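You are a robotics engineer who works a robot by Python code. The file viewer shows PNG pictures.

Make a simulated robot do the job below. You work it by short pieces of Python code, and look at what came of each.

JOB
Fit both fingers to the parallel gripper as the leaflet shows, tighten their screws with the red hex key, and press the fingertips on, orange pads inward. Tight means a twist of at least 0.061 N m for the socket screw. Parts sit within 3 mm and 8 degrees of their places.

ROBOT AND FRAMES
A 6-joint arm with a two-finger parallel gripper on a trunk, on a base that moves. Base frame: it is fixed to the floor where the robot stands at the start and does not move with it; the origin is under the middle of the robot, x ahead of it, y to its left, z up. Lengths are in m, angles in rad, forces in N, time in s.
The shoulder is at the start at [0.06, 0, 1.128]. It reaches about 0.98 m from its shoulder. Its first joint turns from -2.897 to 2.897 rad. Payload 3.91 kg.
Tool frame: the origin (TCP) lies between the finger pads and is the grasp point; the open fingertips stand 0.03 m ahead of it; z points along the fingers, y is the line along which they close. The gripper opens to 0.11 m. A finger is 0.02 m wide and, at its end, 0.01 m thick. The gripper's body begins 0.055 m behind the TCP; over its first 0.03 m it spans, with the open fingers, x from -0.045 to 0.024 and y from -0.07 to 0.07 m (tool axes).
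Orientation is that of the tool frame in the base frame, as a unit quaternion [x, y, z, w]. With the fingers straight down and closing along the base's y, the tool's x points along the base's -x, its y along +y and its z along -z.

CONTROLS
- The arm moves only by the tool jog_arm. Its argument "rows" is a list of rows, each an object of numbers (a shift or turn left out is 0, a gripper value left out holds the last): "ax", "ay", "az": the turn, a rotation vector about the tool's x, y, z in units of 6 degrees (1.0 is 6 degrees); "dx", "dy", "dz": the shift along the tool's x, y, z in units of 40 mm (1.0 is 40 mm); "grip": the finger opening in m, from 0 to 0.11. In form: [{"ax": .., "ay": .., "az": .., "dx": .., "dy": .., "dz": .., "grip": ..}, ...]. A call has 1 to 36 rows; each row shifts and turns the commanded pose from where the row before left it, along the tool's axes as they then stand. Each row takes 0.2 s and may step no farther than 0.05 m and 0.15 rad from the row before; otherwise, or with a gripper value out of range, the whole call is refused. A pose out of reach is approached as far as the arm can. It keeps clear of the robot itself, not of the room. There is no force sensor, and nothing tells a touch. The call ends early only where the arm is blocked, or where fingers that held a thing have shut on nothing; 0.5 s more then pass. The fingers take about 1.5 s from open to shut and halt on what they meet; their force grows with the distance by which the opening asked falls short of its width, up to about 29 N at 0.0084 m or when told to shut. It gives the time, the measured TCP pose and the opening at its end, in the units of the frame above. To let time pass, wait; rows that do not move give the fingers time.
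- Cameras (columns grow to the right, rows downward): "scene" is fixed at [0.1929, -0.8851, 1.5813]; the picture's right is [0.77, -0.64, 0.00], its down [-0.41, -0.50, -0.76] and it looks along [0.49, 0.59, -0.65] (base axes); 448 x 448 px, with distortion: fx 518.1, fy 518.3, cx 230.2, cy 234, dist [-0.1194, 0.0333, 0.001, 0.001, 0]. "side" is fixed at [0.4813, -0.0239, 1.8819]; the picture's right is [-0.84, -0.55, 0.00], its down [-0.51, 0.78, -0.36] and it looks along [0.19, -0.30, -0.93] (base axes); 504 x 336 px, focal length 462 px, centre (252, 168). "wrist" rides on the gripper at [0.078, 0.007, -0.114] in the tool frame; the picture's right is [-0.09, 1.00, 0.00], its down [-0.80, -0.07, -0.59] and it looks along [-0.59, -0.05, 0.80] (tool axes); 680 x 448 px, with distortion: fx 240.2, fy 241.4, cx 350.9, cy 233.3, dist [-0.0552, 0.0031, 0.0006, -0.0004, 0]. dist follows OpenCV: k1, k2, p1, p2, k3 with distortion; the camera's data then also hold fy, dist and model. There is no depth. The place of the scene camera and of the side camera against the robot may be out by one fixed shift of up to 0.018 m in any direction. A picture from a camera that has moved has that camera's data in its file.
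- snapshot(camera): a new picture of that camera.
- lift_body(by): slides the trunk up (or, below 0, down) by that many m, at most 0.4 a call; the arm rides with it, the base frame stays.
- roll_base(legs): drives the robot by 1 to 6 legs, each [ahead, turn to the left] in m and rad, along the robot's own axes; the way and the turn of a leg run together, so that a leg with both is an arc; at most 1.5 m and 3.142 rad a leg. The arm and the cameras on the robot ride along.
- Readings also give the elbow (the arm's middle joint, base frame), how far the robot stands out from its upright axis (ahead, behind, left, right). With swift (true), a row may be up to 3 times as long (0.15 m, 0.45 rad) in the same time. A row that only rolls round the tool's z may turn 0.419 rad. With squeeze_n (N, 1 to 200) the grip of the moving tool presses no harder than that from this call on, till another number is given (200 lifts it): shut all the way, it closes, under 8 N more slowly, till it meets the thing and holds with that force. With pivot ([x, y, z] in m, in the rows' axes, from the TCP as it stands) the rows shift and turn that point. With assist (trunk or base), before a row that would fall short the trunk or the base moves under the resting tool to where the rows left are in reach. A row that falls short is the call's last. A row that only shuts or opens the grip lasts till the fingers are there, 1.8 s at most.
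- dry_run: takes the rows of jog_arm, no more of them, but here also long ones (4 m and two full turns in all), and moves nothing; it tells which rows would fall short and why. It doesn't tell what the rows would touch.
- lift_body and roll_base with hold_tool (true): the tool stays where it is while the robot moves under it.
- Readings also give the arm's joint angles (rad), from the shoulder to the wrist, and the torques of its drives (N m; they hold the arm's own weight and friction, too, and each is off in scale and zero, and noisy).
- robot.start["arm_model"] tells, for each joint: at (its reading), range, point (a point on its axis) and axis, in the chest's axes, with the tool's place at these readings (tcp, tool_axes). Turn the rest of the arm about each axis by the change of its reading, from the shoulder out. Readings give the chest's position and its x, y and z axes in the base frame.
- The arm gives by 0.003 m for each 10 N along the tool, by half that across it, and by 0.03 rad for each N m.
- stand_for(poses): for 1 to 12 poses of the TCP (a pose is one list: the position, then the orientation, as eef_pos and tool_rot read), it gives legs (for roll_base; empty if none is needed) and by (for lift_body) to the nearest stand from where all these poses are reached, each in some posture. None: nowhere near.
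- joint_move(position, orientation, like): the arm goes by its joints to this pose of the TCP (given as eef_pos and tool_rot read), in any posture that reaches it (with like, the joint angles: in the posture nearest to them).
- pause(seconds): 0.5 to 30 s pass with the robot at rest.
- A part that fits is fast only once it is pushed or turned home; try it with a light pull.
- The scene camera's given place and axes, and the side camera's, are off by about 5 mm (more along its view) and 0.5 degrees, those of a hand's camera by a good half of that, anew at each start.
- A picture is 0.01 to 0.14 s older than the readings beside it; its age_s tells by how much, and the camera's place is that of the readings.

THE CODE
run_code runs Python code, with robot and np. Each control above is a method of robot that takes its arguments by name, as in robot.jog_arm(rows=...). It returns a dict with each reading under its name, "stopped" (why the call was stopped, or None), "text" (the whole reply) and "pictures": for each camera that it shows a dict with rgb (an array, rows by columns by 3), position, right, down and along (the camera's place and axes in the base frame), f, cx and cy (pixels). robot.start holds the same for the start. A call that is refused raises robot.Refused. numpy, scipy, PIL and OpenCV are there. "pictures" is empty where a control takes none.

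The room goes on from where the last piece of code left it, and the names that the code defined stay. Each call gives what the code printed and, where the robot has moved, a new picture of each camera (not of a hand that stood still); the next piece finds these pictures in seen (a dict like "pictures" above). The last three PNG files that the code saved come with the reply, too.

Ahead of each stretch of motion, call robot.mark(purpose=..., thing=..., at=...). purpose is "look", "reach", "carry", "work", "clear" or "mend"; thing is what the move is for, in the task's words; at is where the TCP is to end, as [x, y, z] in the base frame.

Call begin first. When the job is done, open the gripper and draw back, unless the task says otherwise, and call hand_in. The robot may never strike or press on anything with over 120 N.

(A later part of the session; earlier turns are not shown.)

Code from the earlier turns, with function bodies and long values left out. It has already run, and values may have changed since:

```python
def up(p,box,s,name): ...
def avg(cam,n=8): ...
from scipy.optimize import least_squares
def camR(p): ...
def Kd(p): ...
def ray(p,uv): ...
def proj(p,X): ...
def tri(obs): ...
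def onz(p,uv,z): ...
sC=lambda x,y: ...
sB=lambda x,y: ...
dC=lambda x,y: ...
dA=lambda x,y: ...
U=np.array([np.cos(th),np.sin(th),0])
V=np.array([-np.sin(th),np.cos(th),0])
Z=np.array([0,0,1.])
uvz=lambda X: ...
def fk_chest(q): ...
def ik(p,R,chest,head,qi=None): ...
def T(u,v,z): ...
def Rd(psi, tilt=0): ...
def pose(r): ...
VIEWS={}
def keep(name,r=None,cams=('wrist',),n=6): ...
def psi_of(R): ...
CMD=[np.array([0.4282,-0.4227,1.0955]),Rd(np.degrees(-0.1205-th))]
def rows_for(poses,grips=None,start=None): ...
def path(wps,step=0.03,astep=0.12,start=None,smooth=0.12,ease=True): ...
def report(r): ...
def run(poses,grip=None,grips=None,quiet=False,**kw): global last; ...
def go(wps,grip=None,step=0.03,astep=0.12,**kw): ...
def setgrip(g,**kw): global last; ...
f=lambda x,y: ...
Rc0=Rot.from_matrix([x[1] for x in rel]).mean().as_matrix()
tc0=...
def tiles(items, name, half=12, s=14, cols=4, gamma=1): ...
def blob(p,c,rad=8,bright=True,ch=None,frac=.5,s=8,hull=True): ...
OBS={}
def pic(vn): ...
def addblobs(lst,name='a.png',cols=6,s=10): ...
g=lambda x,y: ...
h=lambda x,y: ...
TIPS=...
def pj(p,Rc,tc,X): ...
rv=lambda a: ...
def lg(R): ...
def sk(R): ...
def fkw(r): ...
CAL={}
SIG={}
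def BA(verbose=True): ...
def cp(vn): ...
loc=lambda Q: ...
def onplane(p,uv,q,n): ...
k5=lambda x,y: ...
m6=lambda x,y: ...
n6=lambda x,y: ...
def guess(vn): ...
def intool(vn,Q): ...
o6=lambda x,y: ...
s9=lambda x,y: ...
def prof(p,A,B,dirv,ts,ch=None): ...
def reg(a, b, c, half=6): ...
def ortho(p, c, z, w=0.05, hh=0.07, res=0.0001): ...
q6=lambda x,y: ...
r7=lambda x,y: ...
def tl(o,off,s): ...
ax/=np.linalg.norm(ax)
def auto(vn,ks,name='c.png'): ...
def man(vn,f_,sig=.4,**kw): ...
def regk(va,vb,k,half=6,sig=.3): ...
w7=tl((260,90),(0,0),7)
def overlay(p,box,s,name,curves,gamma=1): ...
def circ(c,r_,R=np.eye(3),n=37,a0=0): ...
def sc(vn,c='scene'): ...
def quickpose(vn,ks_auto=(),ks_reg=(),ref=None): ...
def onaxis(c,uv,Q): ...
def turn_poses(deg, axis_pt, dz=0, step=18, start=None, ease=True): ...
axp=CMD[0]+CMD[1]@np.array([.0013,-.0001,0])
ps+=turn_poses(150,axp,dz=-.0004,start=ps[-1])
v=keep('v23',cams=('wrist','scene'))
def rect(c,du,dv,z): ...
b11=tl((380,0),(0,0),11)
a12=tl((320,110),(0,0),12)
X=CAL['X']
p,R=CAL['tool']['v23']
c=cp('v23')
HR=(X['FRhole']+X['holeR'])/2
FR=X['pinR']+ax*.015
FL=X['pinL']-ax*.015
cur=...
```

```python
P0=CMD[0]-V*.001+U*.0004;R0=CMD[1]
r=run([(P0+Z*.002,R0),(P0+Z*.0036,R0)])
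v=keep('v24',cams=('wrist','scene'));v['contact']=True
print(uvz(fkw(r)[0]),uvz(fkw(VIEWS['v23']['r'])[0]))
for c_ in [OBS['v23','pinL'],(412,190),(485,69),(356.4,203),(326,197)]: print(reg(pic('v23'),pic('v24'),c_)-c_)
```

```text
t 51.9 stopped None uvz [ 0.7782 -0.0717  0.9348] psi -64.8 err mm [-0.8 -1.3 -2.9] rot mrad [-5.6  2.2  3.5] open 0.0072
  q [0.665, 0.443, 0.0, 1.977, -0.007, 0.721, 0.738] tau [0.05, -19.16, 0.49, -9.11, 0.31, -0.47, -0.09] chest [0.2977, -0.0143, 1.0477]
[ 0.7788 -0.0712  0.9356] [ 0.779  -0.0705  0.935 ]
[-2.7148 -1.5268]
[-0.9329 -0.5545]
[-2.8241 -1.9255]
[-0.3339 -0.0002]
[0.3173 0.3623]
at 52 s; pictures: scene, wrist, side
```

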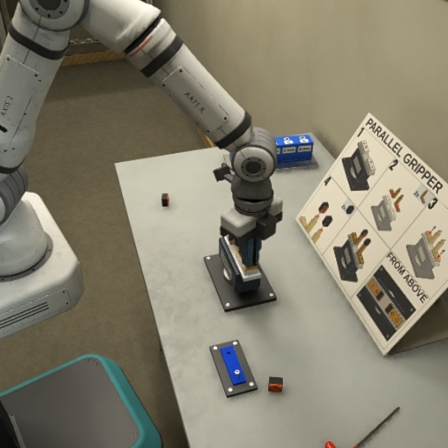

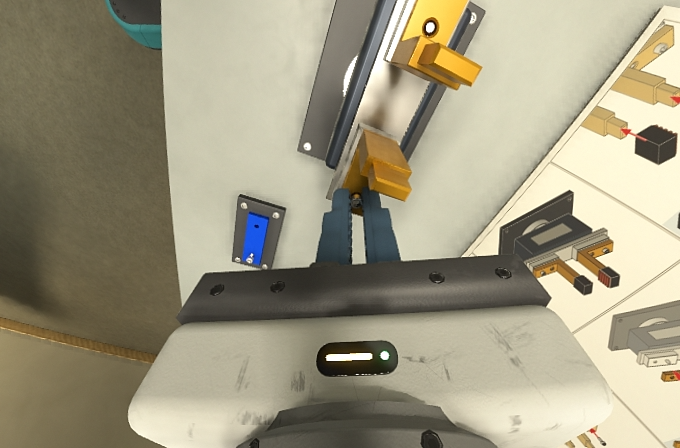

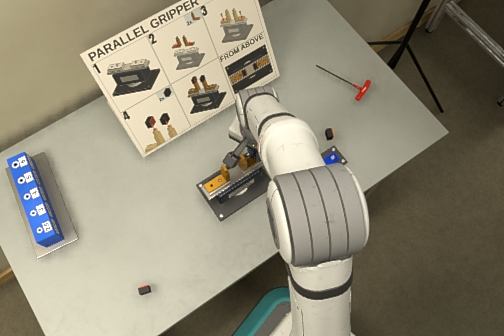

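```python
print({k:v['wrist']['age_s'] for k,v in VIEWS.items()})
for i in range(3):
    s=robot.snapshot(camera='wrist');print({k:v for k,v in s.items() if k not in('pictures',)},s['pictures']['wrist']['age_s'])
auto('v24',['plate2','sp1','sp2','sp3','sp4'])
for k in('pinL','FRtop'): OBS['v24',k]=reg(pic('v23'),pic('v24'),OBS['v23',k],half=9 if k=='pinL' else 22);SIG['v24',k]=SIG['v23',k]
for vn in('v23','v24'):
    ks=[k for v_,k in OBS if v_==vn];K,d=Kd(pic(vn))
    pc,Rcm=VIEWS[vn]['cmd']
    s=least_squares(lambda y:(pj(pic(vn),rv(y[3:])@Rcm@CAL['Rc'],pc+y[:3]+rv(y[3:])@Rcm@CAL['tc'],[CAL['X'][k] for k in ks])-[OBS[vn,k] for k in ks]).ravel(),np.zeros(6),x_scale=.001)
    print(vn,uvz(pc+s.x[:3]),uvz(s.x[3:])*1e3,np.abs(s.fun).max())
```

```text
{'v0': 0.112, 'v1': 0.096, 'v2': 0.099, 'v3': 0.101, 'v4': 0.086, 'v5': 0.09, 'v6': 0.092, 'v7': 0.095, 'v8': 0.096, 'v9': 0.097, 'v10': 0.082, 'v11': 0.1, 'v12': 0.085, 'v13': 0.109, 'v14': 0.097, 'v15': 0.084, 'v16': 0.09, 'v17': 0.092, 'v18': 0.1, 'v19': 0.102, 'v20': 0.104, 'v21': 0.11, 'v22': 0.113, 'v23': 0.1, 'v24': 0.085}
{'stopped': None, 'text': 'taken', 'taken': ''} 0.085
{'stopped': None, 'text': 'taken', 'taken': ''} 0.085
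{'stopped': None, 'text': 'taken', 'taken': ''} 0.085
v23 [ 0.7789 -0.0697  0.9345] [-8.3252  2.0166 16.0234] 0.26033265481345325
v24 [ 0.7785 -0.0698  0.9345] [-8.6963 -2.6834 -0.656 ] 0.37255764678536707
at 52 s; pictures: c.png
```

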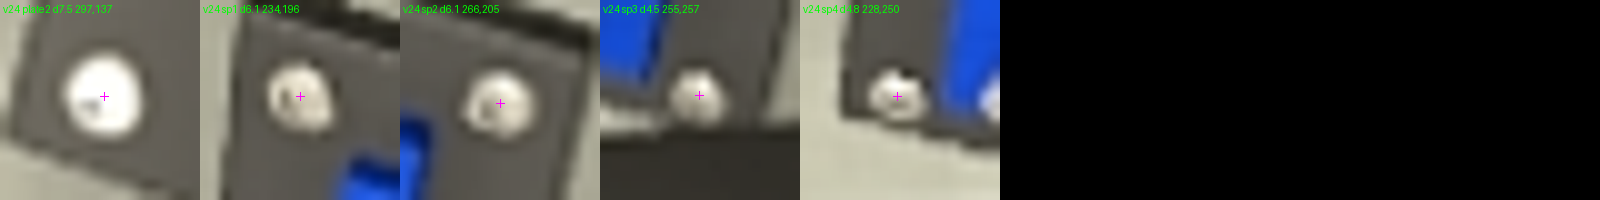

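```python
nz=lambda a,l:np.array(a,float)/np.linalg.norm(a)*l
LAGS={'v1':(nz([89,139,-96],8),1.3),'v2':(nz([0,7,-43],8),.5),'v3':([0,0,-5],0),'v5':(nz([48,-31,-3],7),.5),'v6':(nz([4,0,-10.5],3.2),0),'v13':([.9,3.9,-.4],-2.2),'v14':([0,3.9,-7.8],-1.95),'v16':(nz([0,-12,-24],8),0),'v18':(nz([0,-15,-60],8.7),.7),'v19':([0,0,-2],0),'v21':([0,0,-7],0),'v23':([0,0,0],-8.3)}
for k in [k for k in OBS if k[0]=='v15']: del OBS[k]
from scipy.sparse import lil_matrix
def BA(verbose=True,show=None):
    vs=sorted({v for v,k in OBS if v not in('scene','side')},key=lambda s:int(s[1:]));ks=sorted({k for v,k in OBS})
    ks=[k for k in ks if sum(1 for v,kk in OBS if kk==k)>=2]
    X0={k:CAL['X'][k] if k in CAL['X'] else tri([(pic(v),OBS[v,kk]) for v,kk in OBS if kk==k])[0] for k in ks}
    byv={v:[k for k in ks if (v,k) in OBS] for v in vs+['scene','side']}
    ob={v:(np.array([ks.index(k) for k in byv[v]],int),np.array([OBS[v,k] for k in byv[v]]),np.array([SIG.get((v,k),.2) for k in byv[v]])[:,None]) for v in byv}
    XA=np.array([X0[k] for k in ks])
    pre={v:(pose(VIEWS[v]['r']),camR(pic(v))@Rc0.T,fkw(VIEWS[v]['r'])) for v in vs}
    lag={v:(T(*LAGS[v][0])*1e-3,np.radians(LAGS[v][1])) for v in LAGS}
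    Rs={c:camR(pic(c)) for c in('scene','side')}
    n0=37;tp=np.array([t[3] for t in TIPS]);w0=pic(vs[0])
    def unpack(x):
        o={'tc':tc0+x[0:3],'Rc':rv(x[3:6])@Rc0,'cam':{},'tool':{},'rest':{}}
        for i,c in enumerate(('scene','side')): o['cam'][c]=(rv(x[9+6*i:12+6*i])@Rs[c],pic(c)['position']+x[6+6*i:9+6*i])
        for i,v in enumerate(vs):
            y=x[n0+6*i:n0+6*i+6];p=VIEWS[v]['cmd'][0]+y[:3];R=rv(y[3:])@VIEWS[v]['cmd'][1];o['rest'][v]=(p,R)
            if v in lag: p=p-lag[v][0]*x[34]*100;R=rv([0,0,-lag[v][1]*x[34]*100])@R
            o['tool'][v]=(p,R);o['cam'][v]=(R@o['Rc'],p+R@o['tc'])
        b=n0+6*len(vs);o['XA']=XA+x[b:].reshape(-1,3)
        return o
    def res(x,det=False):
        o=unpack(x);rs=[x[0:3]/.003,x[3:6]/.006,x[6:9]/.015,x[9:12]/.01,x[12:15]/.015,x[15:18]/.01,x[18:21]/.001,x[21:24]/.002,x[24:27]/.002,x[27:30]/.002,x[30:31]/.001,x[31:32]/.0005,x[32:34]/.0005,x[34:35]/.01,x[35:37]/.001];D={}
        for v in byv:
            if not byv[v]: continue
            e=pj(pic(v),*o['cam'][v],o['XA'][ob[v][0]])-ob[v][1]
            if det:D[v]=dict(zip(byv[v],e))
            rs.append((e/ob[v][2]).ravel())
        e=pj(w0,o['Rc'],o['tc'],[(sx*(.01+x[30])+x[32],sy*op/2+x[33],.03+x[31]) for op,sy,sx,_ in TIPS])-tp;rs.append(e.ravel()/.4);D['tips']=dict(enumerate(e))
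        for v in vs:
            p,R=o['rest'][v];(pe,Re),Rk,(pf,Rf)=pre[v];pc,Rcm=VIEWS[v]['cmd']
            E=[p-pe,sk(R@Re.T),p+R@tc0-pic(v)['position'],sk(R@Rk.T),p-pc-x[18:21],sk(R@Rcm.T)-x[21:24],p-pf-x[24:27],sk(R@Rf.T)-x[27:30]]
            cw=0 if VIEWS[v].get('contact') else 1
            rs+=[E[0]/.0007,E[1]/.0013,E[2]/.0007,E[3]/.0013,cw*E[4]/.0007,cw*E[5]/.004,E[6]/.0007,E[7]/.0012];D['P'+v]=E
        return D if det else np.concatenate(rs)
    x0=np.zeros(n0+6*len(vs)+3*len(ks));m=min(CAL.get('n0',32),n0);x0[:m]=CAL['x'][:m]
    s=least_squares(res,x0,x_scale=.001,loss='soft_l1',f_scale=2.,ftol=1e-5)
    CAL.update(unpack(s.x));CAL['x']=s.x;CAL['n0']=n0;CAL['X']=dict(zip(ks,CAL['XA']));D=res(s.x,True)
    if verbose:
        cov=np.linalg.inv(s.jac.T@s.jac);sd=np.sqrt(np.diag(cov))
        print('cost',s.cost,'n',len(s.fun),'cam off',s.x[:6]*1e3,'sd',sd[:6]*1e3,'\ncmd off',s.x[18:24]*1e3,'fk off',s.x[24:30]*1e3,'tip',s.x[30:34]*1e3,'lag',s.x[34]*100)
        for v in list(byv)+['tips']:
            if v in D: print(v,'rms %.2f'%np.sqrt(np.mean(np.square(list(D[v].values())))),{k:np.round(e,1).tolist() for k,e in D[v].items() if np.abs(e).max()>.5},' | '.join(n+' '+' '.join('%.1f'%a for a in np.r_[uvz(D['P'+v][2*i]),uvz(D['P'+v][2*i+1])]*1e3) for i,n in enumerate(['eef','cam','cmd','fk'])) if v in vs else '')
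        b=n0+6*len(vs)
        for i,k in enumerate(ks):
            if show is None or k in show: print(k,uvz(CAL['X'][k]),np.round(sd[b+3*i:b+3*i+3]*1e3,1))
import time;t0=time.time()
BA(show=['FRhole','holeR','holeL','pinL','pinR','s2top','FRtop','h4']);X=CAL['X'];print(time.time()-t0)
```

```text
cost 180.48475133515666 n 915 cam off [ 2.0396 -2.8836  0.2994  1.9712 -2.543   1.3761] sd [0.2261 0.2361 0.5637 0.7588 0.7641 0.7993] 
cmd off [-0.1791 -0.2914 -1.0632 -0.4053  0.3598 -0.7557] fk off [ 0.1253  0.0096 -0.0777  0.0854  0.5222 -1.0104] tip [-0.5919 -0.0341  1.1297 -0.262 ] lag 0.09500746680558918
v0 rms 0.08 {} eef 0.2 -0.6 -1.0 -1.9 -0.6 0.3 | cam 0.0 -1.3 0.8 -1.3 -1.0 -0.2 | cmd -0.1 0.2 1.1 0.5 -0.2 -0.6 | fk 0.4 0.5 -0.2 1.6 0.5 -0.6
v1 rms 0.12 {} eef -0.3 -0.5 -0.2 0.7 -1.9 0.8 | cam -1.1 0.3 -0.5 -0.3 0.8 -0.2 | cmd 0.5 0.6 -0.3 -0.5 4.0 -3.0 | fk -0.2 0.6 -0.6 0.1 1.5 1.7
v2 rms 0.26 {'jR_on': [-0.2, 0.8], 'rR_of': [0.1, 0.6]} eef 0.1 -0.6 0.2 -0.2 -0.4 0.6 | cam 0.6 -0.0 0.1 -0.3 0.9 0.9 | cmd -0.2 0.3 -0.4 -3.8 -2.4 -1.9 | fk 0.4 0.5 -0.4 -0.6 -0.8 0.7
v3 rms 0.12 {} eef -0.7 -0.1 0.8 0.3 0.6 -0.9 | cam 0.3 0.6 -0.8 1.0 0.6 -1.5 | cmd -0.1 0.2 0.1 -3.3 -1.3 1.9 | fk 0.2 0.0 0.4 -0.9 -0.5 0.8
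v4 rms 0.07 {} eef -0.5 -0.3 0.9 0.0 -0.2 -0.1 | cam 0.5 0.5 -0.6 0.9 -0.3 -0.6 | cmd 0.3 0.1 0.2 -3.6 -2.2 2.7 | fk -0.7 -0.4 0.2 -0.2 0.4 -0.3
v5 rms 0.35 {'rR_of': [-1.0, -0.7], 'rR_on': [-0.1, -0.8]} eef 1.8 -0.8 0.5 -0.3 -1.5 0.7 | cam 1.1 0.4 0.2 0.5 1.7 1.0 | cmd -0.1 -0.7 0.3 3.0 -1.1 1.9 | fk 1.0 -0.7 0.1 -0.7 -0.6 -1.6
v6 rms 0.22 {} eef -0.5 -0.2 1.1 0.8 -1.2 -1.6 | cam 0.6 0.9 -1.3 -0.5 0.8 1.6 | cmd -0.5 -0.4 -0.2 3.0 -2.5 -0.3 | fk 0.5 -0.8 0.1 0.0 -0.1 -0.1
v7 rms 0.20 {} eef -0.0 -0.4 0.0 -0.6 1.4 -1.7 | cam -0.4 0.2 -0.0 1.2 -0.2 1.8 | cmd -0.6 -0.3 4.8 -2.4 -2.1 -0.3 | fk -1.0 -0.5 0.1 -0.1 -0.4 -0.2
v13 rms 0.13 {'jL_on': [0.5, -0.1]} eef 0.5 -1.3 1.4 -0.0 0.4 -0.6 | cam -0.2 -0.4 -0.1 -0.1 -1.5 1.5 | cmd 0.8 0.5 0.7 -3.9 1.0 -3.4 | fk 0.5 0.0 0.5 -0.5 0.2 -0.1
v14 rms 0.09 {} eef -0.1 -0.4 0.6 -0.1 0.9 -1.9 | cam -0.5 0.1 -0.2 -1.3 0.2 0.3 | cmd -0.2 0.7 -0.5 -0.5 3.4 2.3 | fk 0.1 0.3 0.1 1.6 -0.7 0.6
v16 rms 0.12 {} eef -0.1 0.1 -0.2 -0.4 1.3 -3.2 | cam -0.2 -1.1 0.5 -0.5 -1.4 0.3 | cmd 0.2 -0.2 -0.6 4.4 -0.1 -1.1 | fk 0.3 -0.1 -0.4 0.6 0.1 -0.0
v17 rms 0.09 {} eef 0.3 0.5 0.9 -1.2 1.5 -4.3 | cam 0.4 -1.5 -0.6 1.8 -1.3 -0.1 | cmd 0.3 -0.1 3.3 3.6 0.1 -2.2 | fk -0.1 0.3 0.5 -0.1 0.2 1.0
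v18 rms 0.09 {} eef 0.0 0.5 -0.6 -1.2 -0.3 0.0 | cam 0.5 -0.5 0.1 1.5 -0.9 0.8 | cmd -0.0 -0.9 -0.4 1.0 0.6 -0.4 | fk -0.3 -0.5 -0.4 -0.4 0.8 -0.3
v19 rms 0.09 {} eef -0.4 1.2 -0.2 -2.4 -1.4 0.3 | cam 0.6 0.2 1.3 1.9 0.4 0.5 | cmd -0.5 -0.0 0.1 -0.2 -0.4 -0.2 | fk -0.5 0.4 0.1 0.5 0.6 -1.8
v20 rms 0.03 {} eef 0.4 1.7 0.3 -1.5 -0.1 0.4 | cam -0.5 -0.4 -0.4 1.1 0.1 1.0 | cmd 0.1 0.2 0.2 0.7 0.8 -0.0 | fk -0.5 -0.0 0.2 0.1 0.3 -1.6
v21 rms 0.20 {} eef -0.4 0.3 -0.3 -0.7 0.5 -1.5 | cam -0.3 0.2 -0.7 0.2 1.1 1.0 | cmd -0.0 -0.6 -0.6 1.0 2.0 -1.3 | fk 0.2 -0.1 -0.1 -0.7 -1.4 0.2
v22 rms 0.30 {'rR_on': [-0.3, 0.6]} eef 0.7 0.3 0.1 -0.2 0.3 -2.2 | cam -0.9 0.7 -0.4 0.4 0.4 1.0 | cmd -0.1 0.2 1.2 0.4 0.1 -1.9 | fk -0.6 0.2 0.1 -0.2 -0.5 0.6
v23 rms 0.15 {} eef 0.9 0.9 0.4 -0.0 0.5 -0.4 | cam -1.4 0.0 -0.5 -1.0 -0.3 1.5 | cmd 0.5 -1.0 2.2 -5.8 0.6 3.9 | fk -0.1 -0.3 0.2 0.3 0.6 0.6
v24 rms 0.24 {'FRtop': [-0.6, -0.6]} eef 0.9 0.9 0.2 0.6 -0.4 -0.8 | cam -0.5 -0.1 -0.7 -0.7 -0.8 3.5 | cmd 0.2 -0.1 -1.6 -4.5 1.6 3.4 | fk 0.2 0.3 -0.5 -0.4 0.2 -0.3
scene rms 0.14 {'FRtop': [0.1, 0.5]} 
side rms 0.12 {} 
tips rms 0.34 {4: [1.1, 0.1], 5: [0.7, -0.0], 10: [-0.5, 0.4]} 
FRhole [ 0.778  -0.0691  0.9009] [0.2 0.2 0.6]
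FRtop [ 0.7779 -0.0323  0.9598] [0.3 0.4 0.8]
h4 [1.0102 0.4053 0.8636] [1.1 0.5 1.2]
holeL [0.7788 0.0505 0.8935] [0.3 0.2 0.6]
holeR [ 0.778  -0.0692  0.8936] [0.2 0.2 0.6]
pinL [0.7787 0.0286 0.9   ] [0.3 0.2 0.8]
pinR [ 0.7784 -0.0473  0.8996] [0.3 0.2 0.7]
s2top [ 0.6966 -0.2435  0.822 ] [0.3 0.3 0.7]
5.575324535369873
at 52 s; pictures: none, as the robot has not moved
```

```python
def hold(ps,n=1): return ps+[ps[-1]]*n
def go(wps,grip=None,step=0.03,astep=0.12,**kw): return run(hold(path(wps,step,astep)),grip=grip,**kw)
robot.mark(purpose='clear',thing='first screw',at=list(CMD[0]+Z*.03))
setgrip(.022)
v=keep('v25',cams=('wrist',))
G=X['s2top']+Z*.04
robot.mark(purpose='reach',thing='second screw',at=list(X['s2top']+Z*.025))
ps=[(CMD[0]+Z*dz,CMD[1]) for dz in(.005,.014)]
ps+=path([(CMD[0]+Z*.03-V*.04-U*.015,Rd(-52)),(G+Z*.05+V*.025+U*.01,Rd(0)),(G,Rd(10))],start=ps[-1],astep=.14)
r=run(hold(ps),grip=.022)
v=keep('v26',cams=('wrist','scene','side'))
up(v['wrist'],(260,90,460,270),7,'a.png');up(pic('v25'),(335,180,380,225),24,'b.png')
```

```text
t 53.1 stopped None uvz [ 0.78   -0.0714  0.9359] psi -64.9 err mm [ 1.  -0.9 -1.8] rot mrad [-3.   3.3  2. ] open 0.0222
  q [0.665, 0.443, 0.0, 1.972, -0.005, 0.728, 0.738] tau [0.41, -17.72, -0.2, -6.65, 0.11, -0.17, -0.05] chest [0.2976, -0.0142, 1.0478]
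t 56.3 stopped None uvz [ 0.6959 -0.2441  0.8613] psi 9.9 err mm [-0.7 -0.6 -0.7] rot mrad [ 3.8  1.1 -1.5] open 0.0222
  q [1.054, 0.632, 0.0, 1.904, 0.003, 0.611, -0.963] tau [0.36, -20.66, 0.24, -5.83, -0.04, -0.1, -0.04] chest [0.2976, -0.0143, 1.0478]
at 56 s; pictures: scene, wrist, side, a.png, b.png
```

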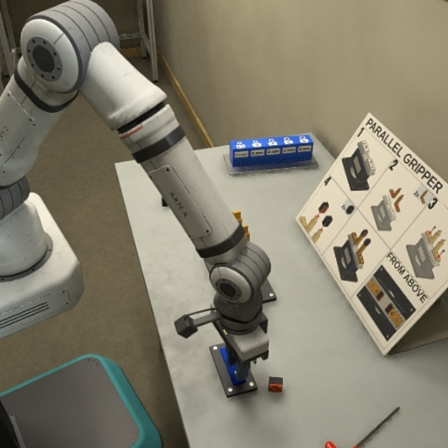

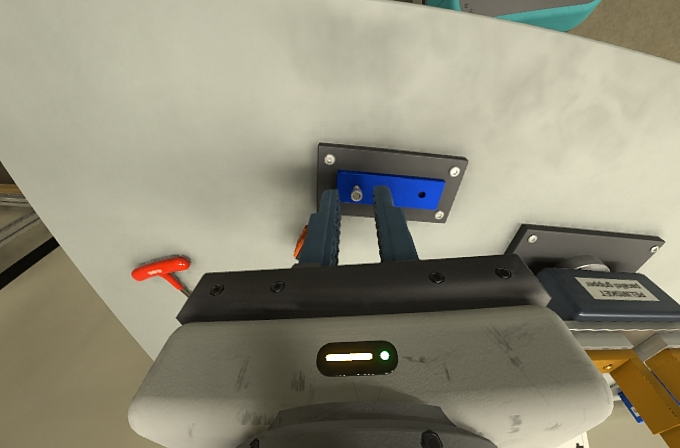

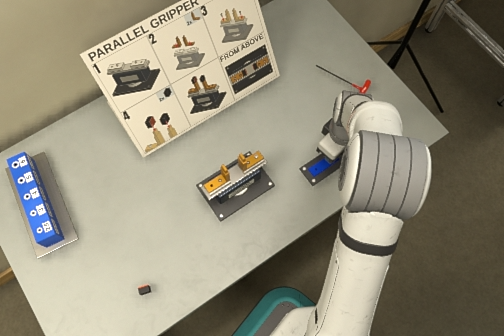

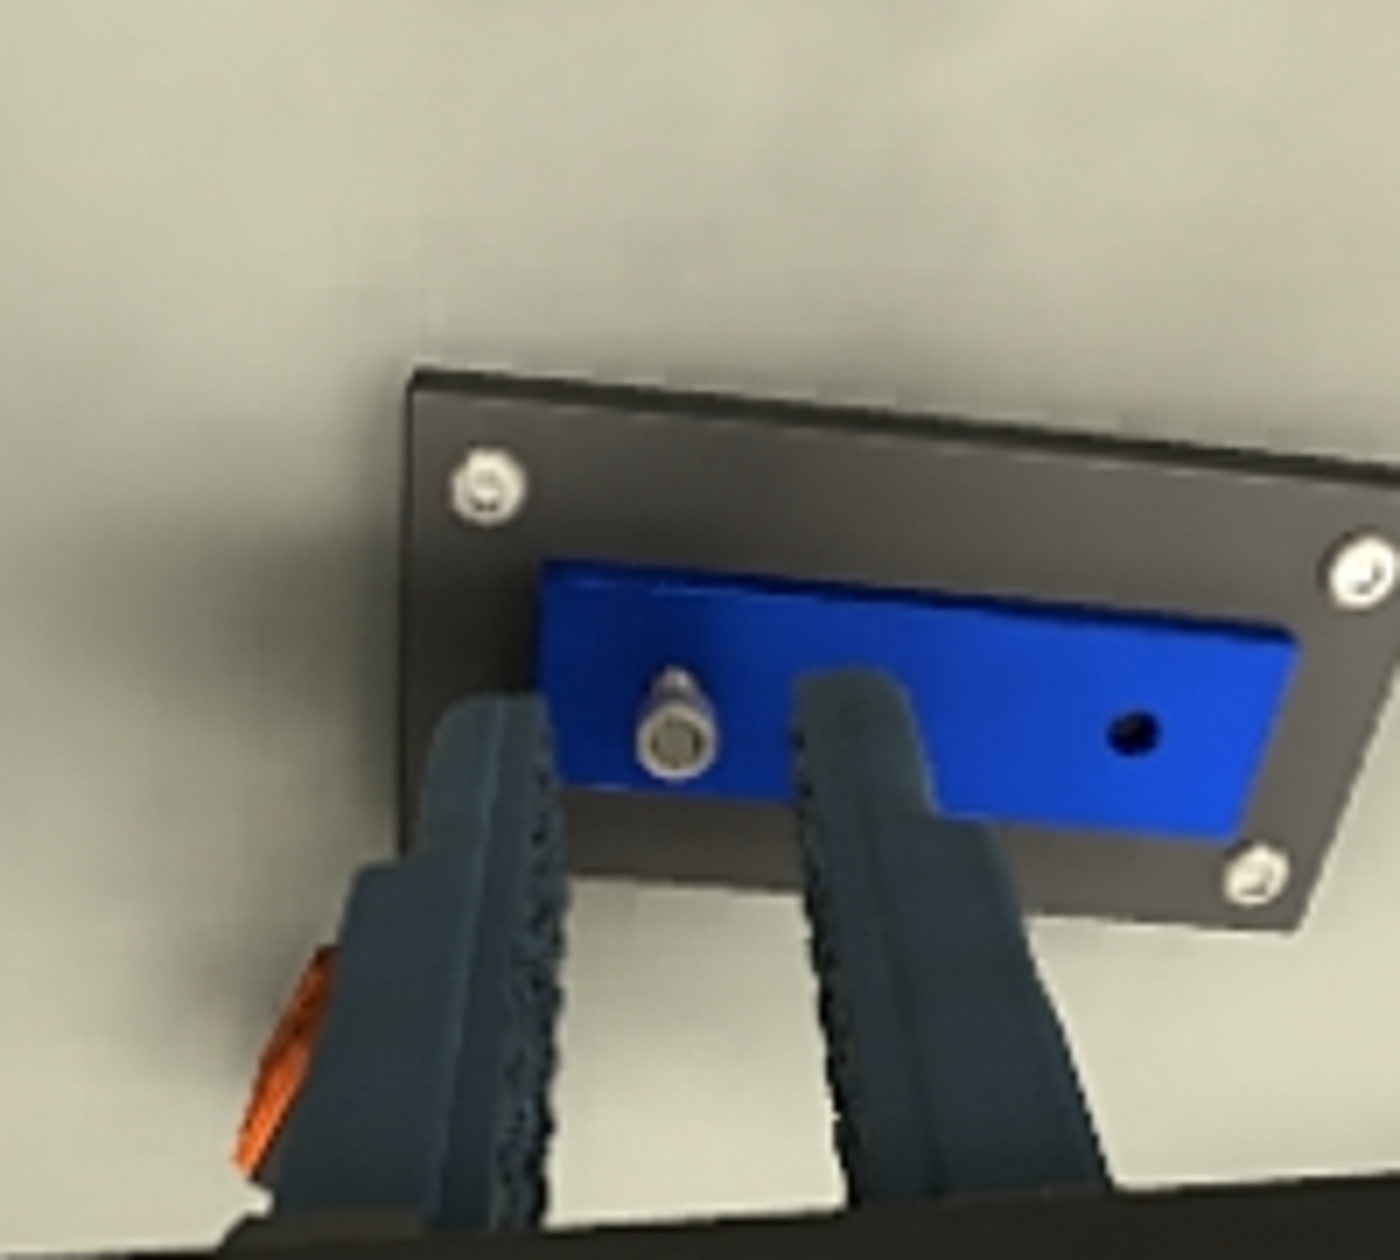

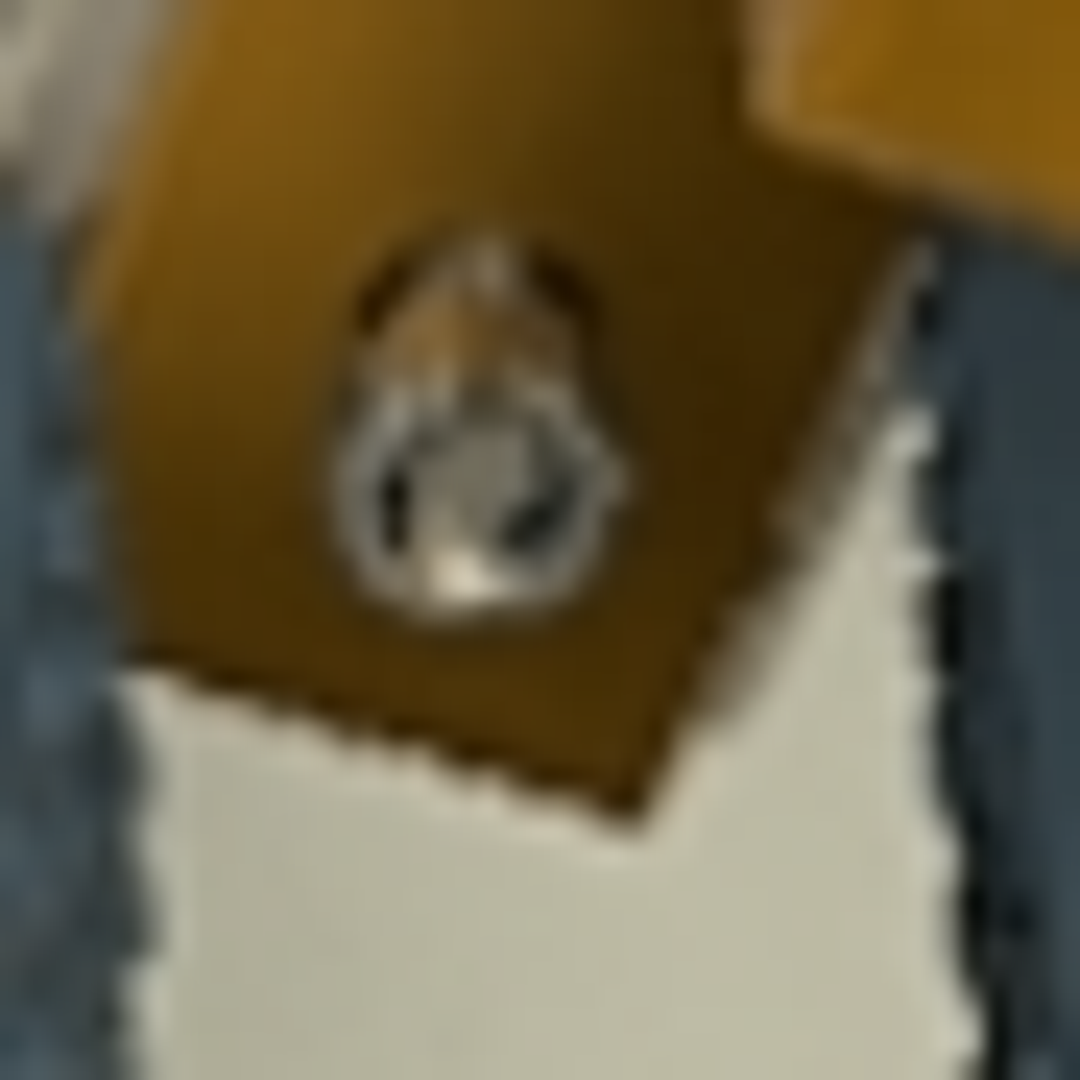

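```python
auto('v26',['sp1','sp2','sp4','plate2','plate1']);man('v26',w7,.2,s2top=(677,743))
BA(0);X=CAL['X'];p,R=CAL['tool']['v26'];err=p-CMD[0];print(uvz(err)*1e3,intool('v26',X['s2top'])*1e3)
G=X['s2top']-CMD[1]@np.array([0,-.00025,.0245])-err
r=go([(G,CMD[1])],step=.008)
r=setgrip(0.0)
v=keep('v27',cams=('wrist','scene'));v['contact']=True
p,R=quickpose('v27',['sp1','sp2','sp4']);print(intool('v27',X['s2top'])*1e3)
overlay(cp('v27'),(335,180,380,225),24,'a.png',[circ(X['s2top'],.00425)],.7)
```

```text
[ 0.1292 -0.0737 -1.1709] [ 0.1387 -0.0669 38.5985]
t 57.5 stopped None uvz [ 0.697  -0.2437  0.8455] psi 9.9 err mm [ 0.7 -0.4 -2.4] rot mrad [ 1.4  2.5 -1.5] open 0.0222
  q [1.054, 0.658, 0.0, 1.908, 0.002, 0.579, -0.96] tau [-0.07, -19.99, -0.14, -5.99, 0.05, -0.07, -0.01] chest [0.2975, -0.0143, 1.0478]
t 58.7 stopped None uvz [ 0.6971 -0.2437  0.846 ] psi 9.9 err mm [ 0.8 -0.3 -1.9] rot mrad [ 1.4  2.5 -1.5] open 0.007
  q [1.054, 0.656, 0.0, 1.906, 0.002, 0.581, -0.96] tau [0.19, -20.24, -0.35, -5.4, 0.1, 0.01, -0.07] chest [0.2975, -0.0142, 1.0478]
v27 pose [ 0.6964 -0.2438  0.8476] vs cmd mm [-0.   -0.52 -0.23] mrad [ 1.7  1.8 -3.6] maxres 2.1
[-0.2413  0.1152 25.4364]
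at 59 s; pictures: scene, wrist, side, c.png, a.png
```

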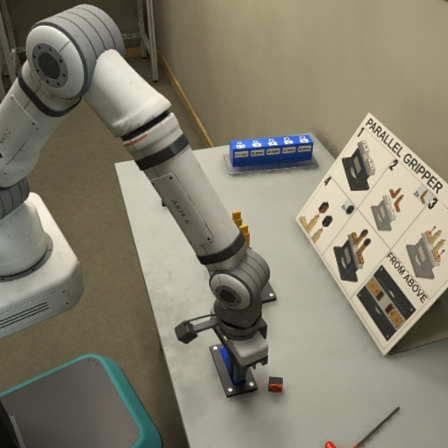

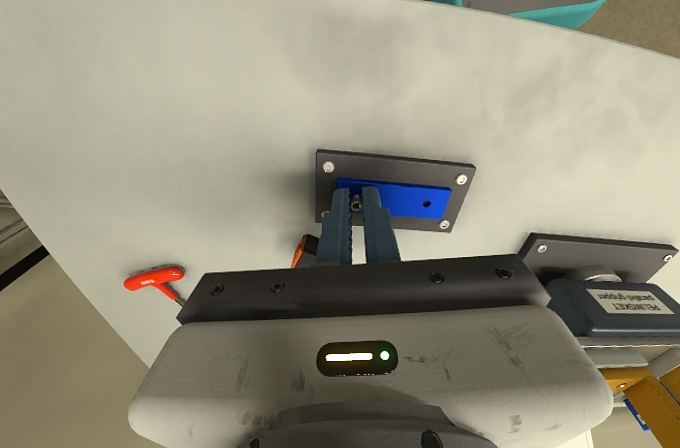

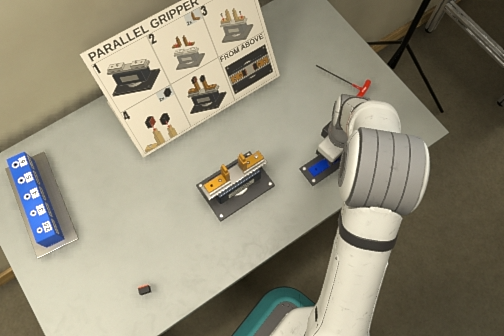

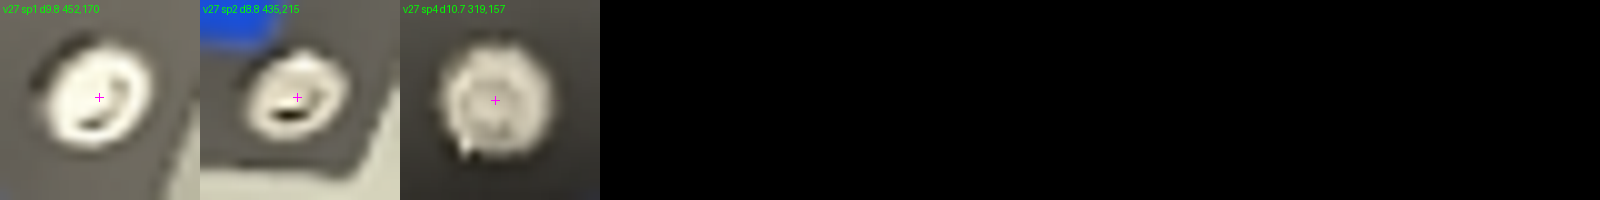

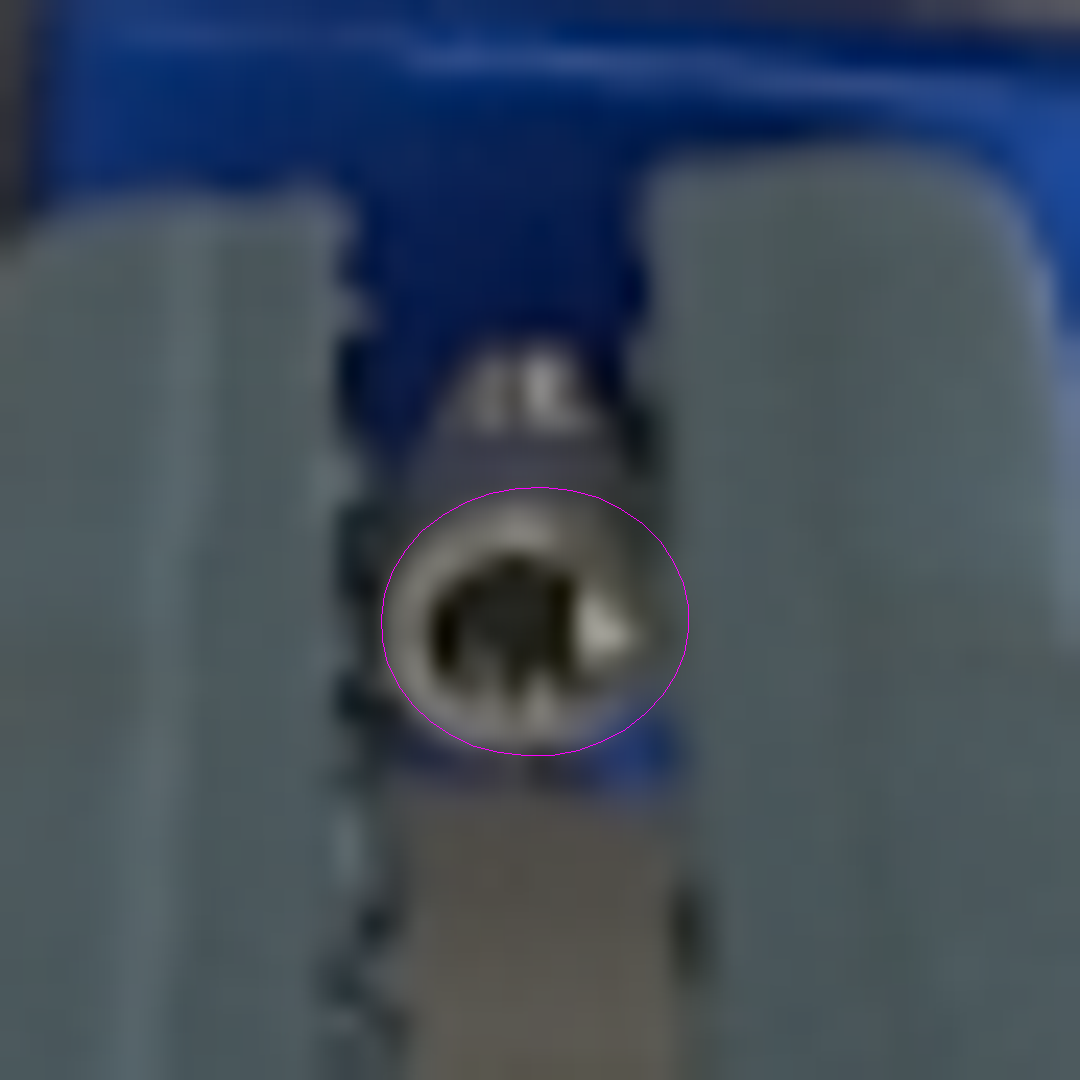

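```python
hs=intool('v27',onz(cp('v27'),(356.5,206.1),X['s2top'][2]));tipS=hs+[0,0,.017];print(hs*1e3)
HL=X['holeL'].copy();HL[2]=.9012
Rt=Rd(10);Pt=HL-Rt@tipS
robot.mark(purpose='carry',thing='second screw',at=list(Pt-Z*.008))
ps=[(CMD[0]+Z*dz,CMD[1]) for dz in(.003,.008,.016)]
ps+=path([(CMD[0]+Z*.085+V*.04,Rt),(T(.705,-.10,.975),Rt),(T(.725,.045,.978),Rt),(Pt+Z*.028+V*.003,Rt),(Pt+Z*.008,Rt)],step=.03,start=ps[-1])
for p_,R_ in ps:
    a=uvz(p_);assert a[0]<.74 or a[1]>.045,a
r=run(hold(ps))
v=keep('v28',cams=('wrist','scene'))
auto('v28',['plate1','plate2','sp1','sp2','sp3','sp4'])
up(v['wrist'],(160,140,420,270),5.5,'a.png');up(v['scene'],(205,190,285,290),12,'b.png')
```

```text
[-0.2816 -0.4125 25.4353]
Traceback (most recent call last):
  File "code48", line 9, in <module>
    a=uvz(p_);assert a[0]<.74 or a[1]>.045,a
                     ^^^^^^^^^^^^^^^^^^^^^
AssertionError: [0.7453 0.0427 0.9746]
at 59 s; pictures: none, as the robot has not moved
```

```python
ps=[(CMD[0]+Z*dz,CMD[1]) for dz in(.003,.008,.016)]
ps+=path([(CMD[0]+Z*.085+V*.04,Rt),(T(.705,-.10,.975),Rt),(T(.725,.053,.978),Rt),(Pt+Z*.028+V*.004,Rt),(Pt+Z*.008,Rt)],step=.03,start=ps[-1])
for p_,R_ in ps:
    a=uvz(p_);assert a[0]<.745 or a[1]>.044,a
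r=run(hold(ps))
v=keep('v28',cams=('wrist','scene'))
auto('v28',['plate1','plate2','sp1','sp2','sp3','sp4'])
up(v['wrist'],(160,140,420,270),5.5,'a.png');up(v['scene'],(205,190,285,290),12,'b.png')
```

```text
t 63.1 stopped None uvz [0.7791 0.0504 0.9512] psi 9.9 err mm [ 0.7 -0.5 -0.4] rot mrad [ 1.4  2.5 -1.5] open 0.0071
  q [0.414, 0.353, 0.0, 2.07, 0.003, 0.721, -0.321] tau [-0.17, -15.52, -0.15, -6.91, 0.1, -0.07, -0.09] chest [0.2976, -0.0142, 1.0478]
at 63 s; pictures: scene, wrist, side, c.png, a.png, b.png
```

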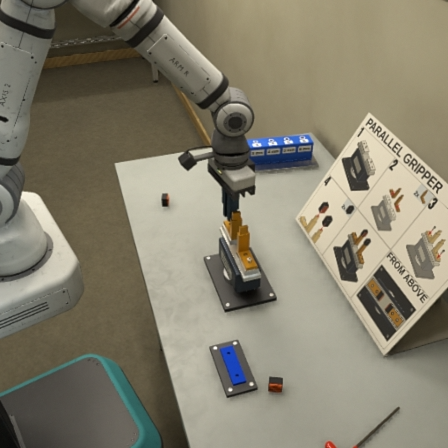

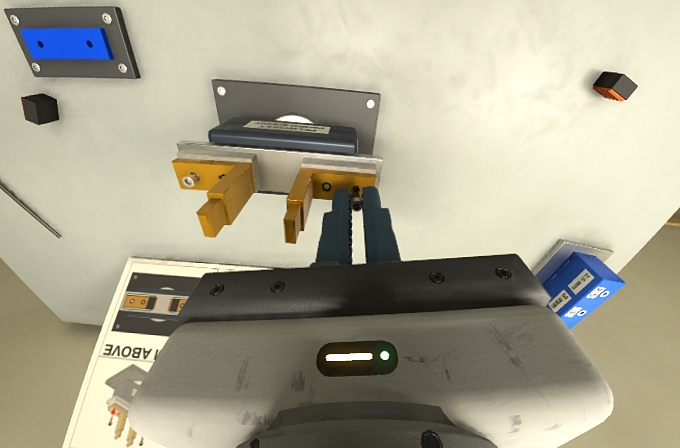

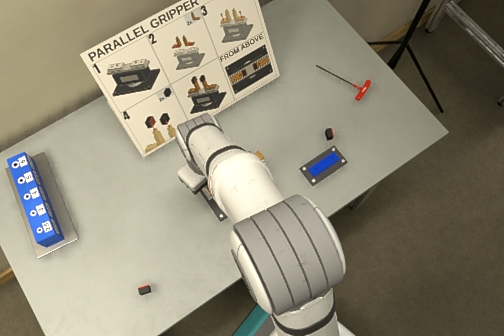

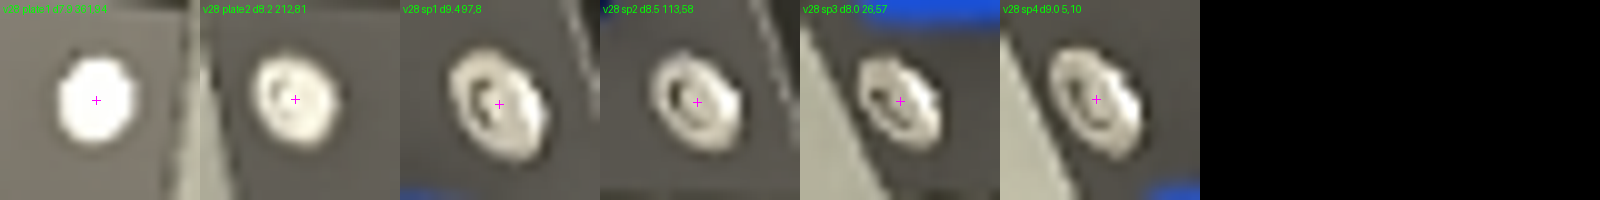

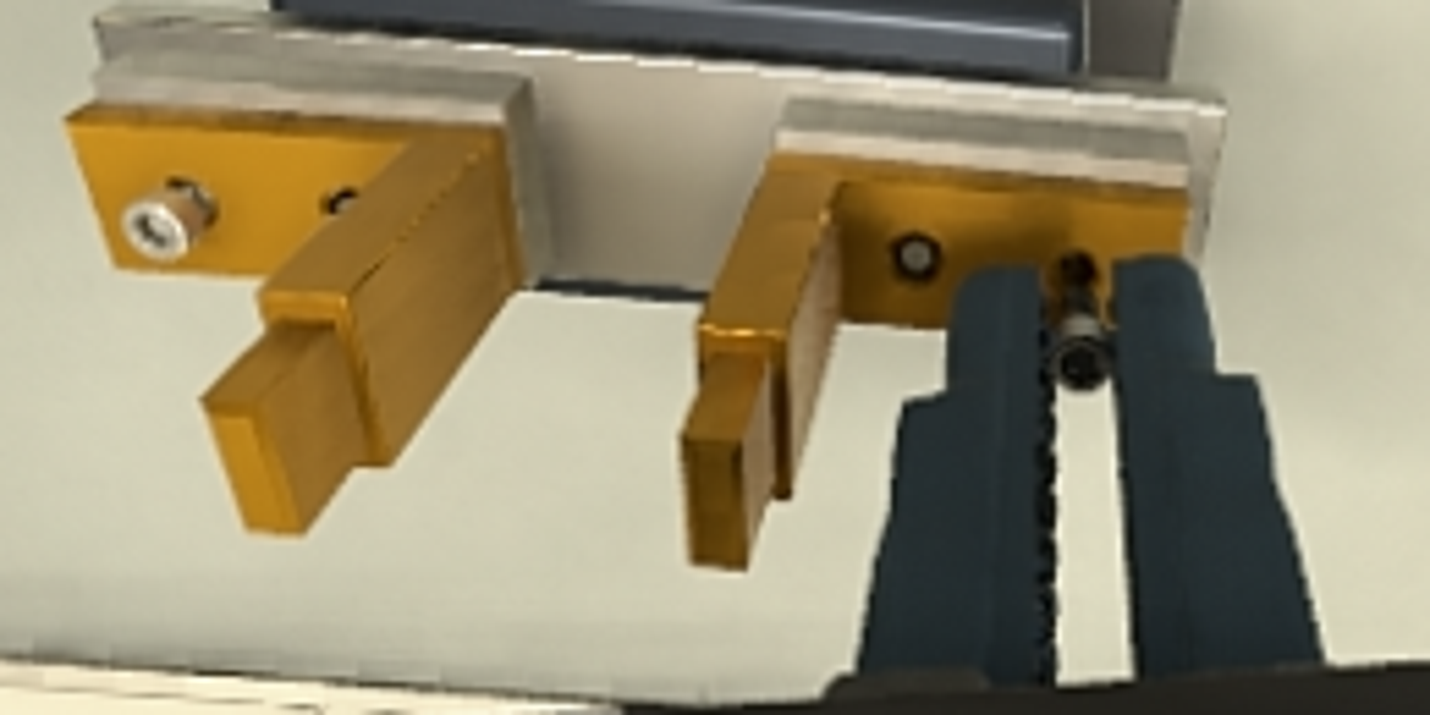

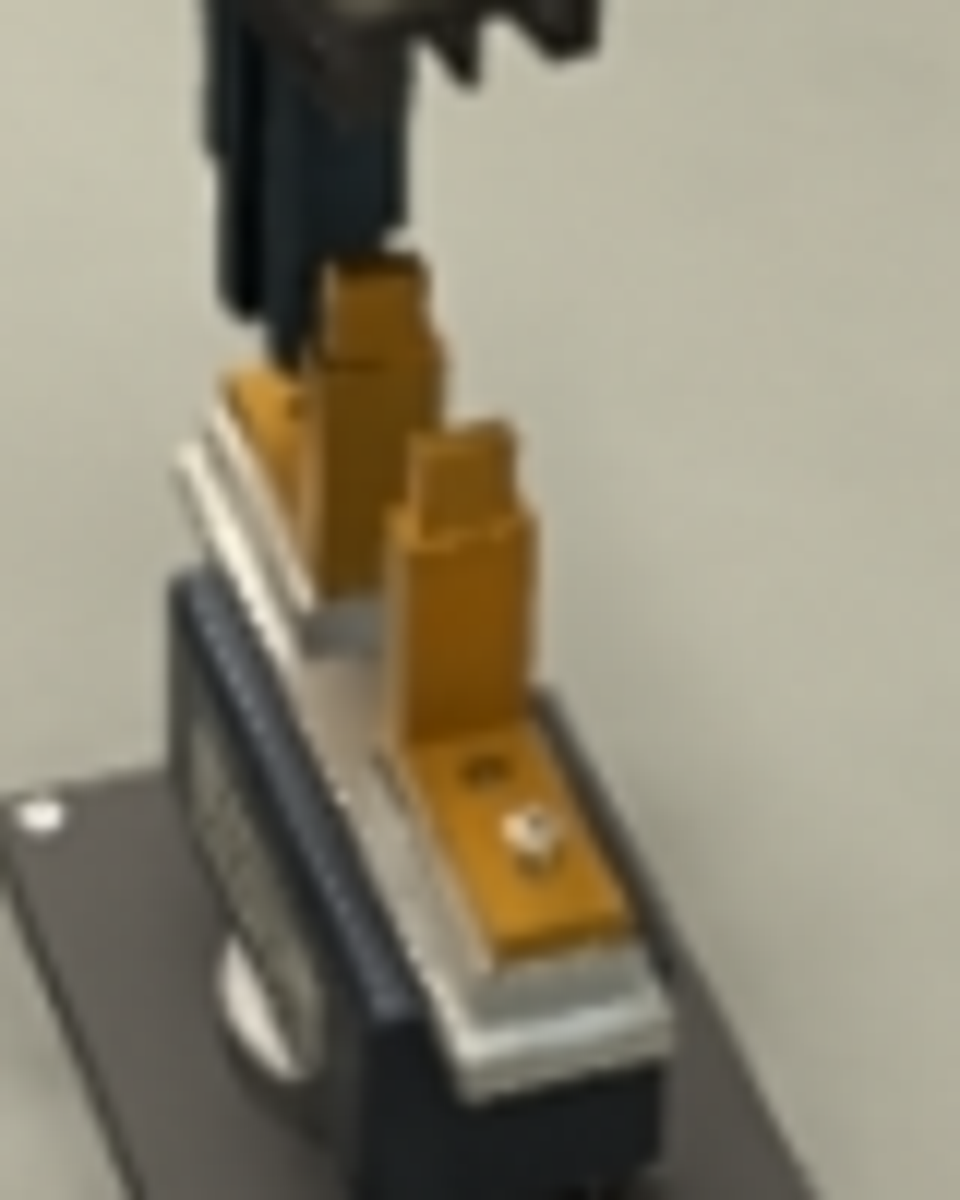

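```python
a55=tl((160,140),(0,0),5.5);b12=tl((205,190),(0,0),12)
man('v28',a55,.3,pinL=(916,256),FRtop=(252,468),FLtop=(713,502),jL_on=(1189,165),rR_on=(96,25),SR=(154,230))
OBS['v23','FLtop']=np.array(b11(880,728));SIG['v23','FLtop']=.8
OBS['scene','FLtop']=np.array(b12(375,262));SIG['scene','FLtop']=.5
OBS['v24','SR']=np.array((356.1,203.3));SIG['v24','SR']=.4
del OBS['v17','FLhole']
BA(0);X=CAL['X'];p,R=CAL['tool']['v28'];print(uvz(p-CMD[0])*1e3)
print(uvz(p+R@tipS),uvz(X['holeL']),uvz(onz(cp('v28'),a55(1077,273),.9012)),'SR',uvz(X['SR']),uvz(X['FRhole']),uvz(X['FLtop']),uvz(X['FRtop']))
HL=X['holeL'].copy();HL[2]=.9012
cur=[circ(p+R@hs,.00425),circ(p+R@tipS,.0025),circ(HL,.0033)]
overlay(cp('v28'),(335,175,380,220),24,'a.png',cur,.6)
```

```text
[-0.0925 -0.0641  0.033 ]
[0.7785 0.0506 0.9092] [0.7787 0.0505 0.8937] [0.7789 0.0505 0.9012] SR [ 0.7777 -0.0693  0.9098] [ 0.778  -0.0692  0.9008] [0.778  0.0135 0.9596] [ 0.7779 -0.0323  0.9593]
at 63 s; pictures: a.png
```

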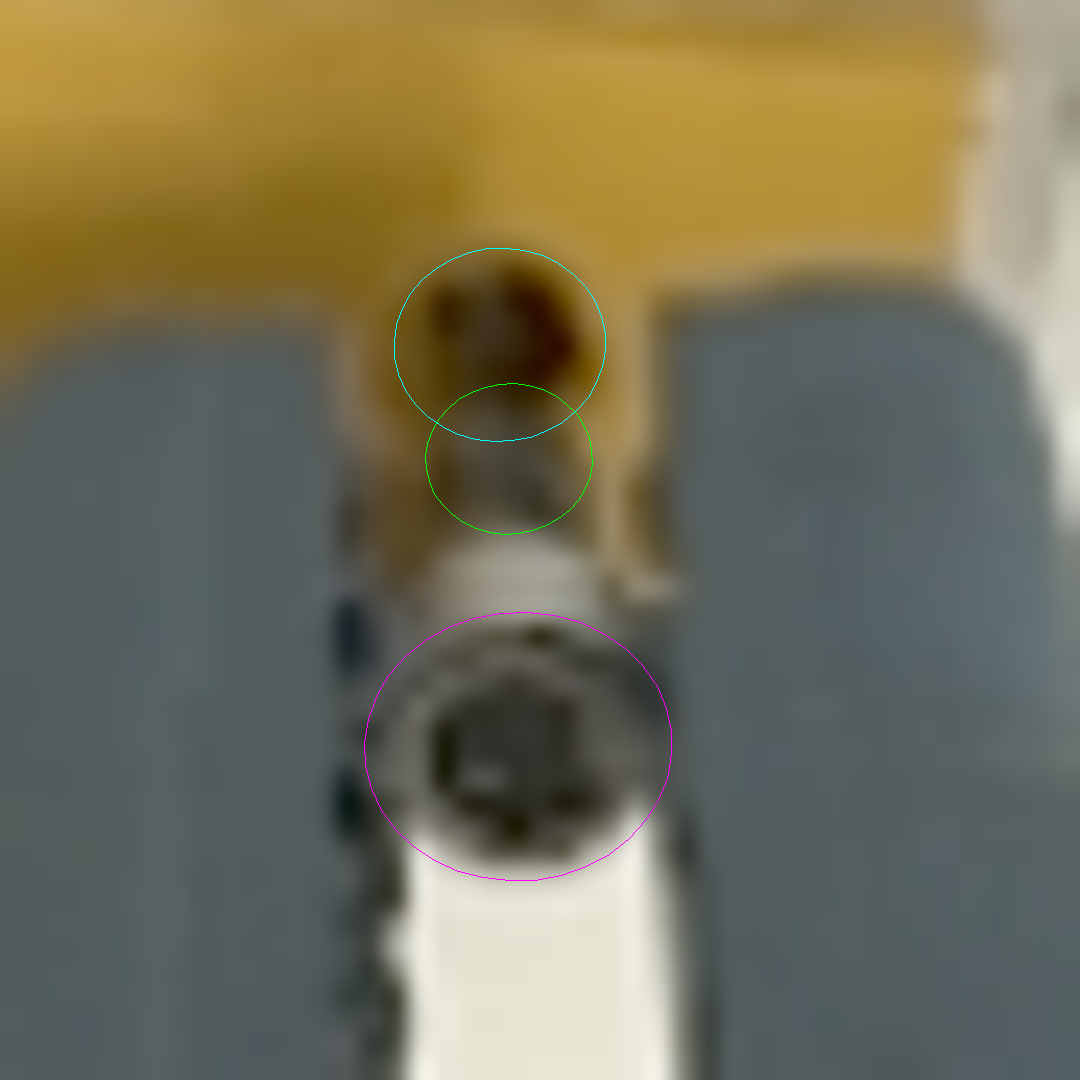

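```python
P0=CMD[0]+U*.0002;R0=CMD[1]
r=run(hold([(P0-Z*dz,R0) for dz in(.002,.005,.007,.009,.011,.013,.015,.016)]))
v=keep('v29',cams=('wrist','scene'));v['contact']=True
p,R=quickpose('v29',['plate1','plate2','sp2','sp3'],['pinL','SR','rR_on','jL_on'],'v28');print('tip',uvz(p+R@tipS),'head',uvz(p+R@hs))
cur=[circ(p+R@hs,.00425),circ(HL,.0033)]
overlay(cp('v29'),(335,175,380,220),24,'a.png',cur,.6)
```

```text
t 64.9 stopped None uvz [0.7787 0.0494 0.9353] psi 9.9 err mm [ 0.1 -1.6 -0.3] rot mrad [-0.6  1.9 -1.5] open 0.0071
  q [0.412, 0.382, 0.0, 2.08, 0.003, 0.681, -0.319] tau [-0.61, -15.69, -0.01, -5.75, 0.13, 0.13, -0.02] chest [0.2975, -0.0143, 1.0478]
v29 pose [0.7787 0.0509 0.9359] vs cmd mm [0.15 0.   0.31] mrad [ 2.1  2.  -3.7] maxres 1.8
tip [0.779  0.0507 0.8935] head [0.779  0.0506 0.9105]
at 65 s; pictures: scene, wrist, side, c.png, a.png
```

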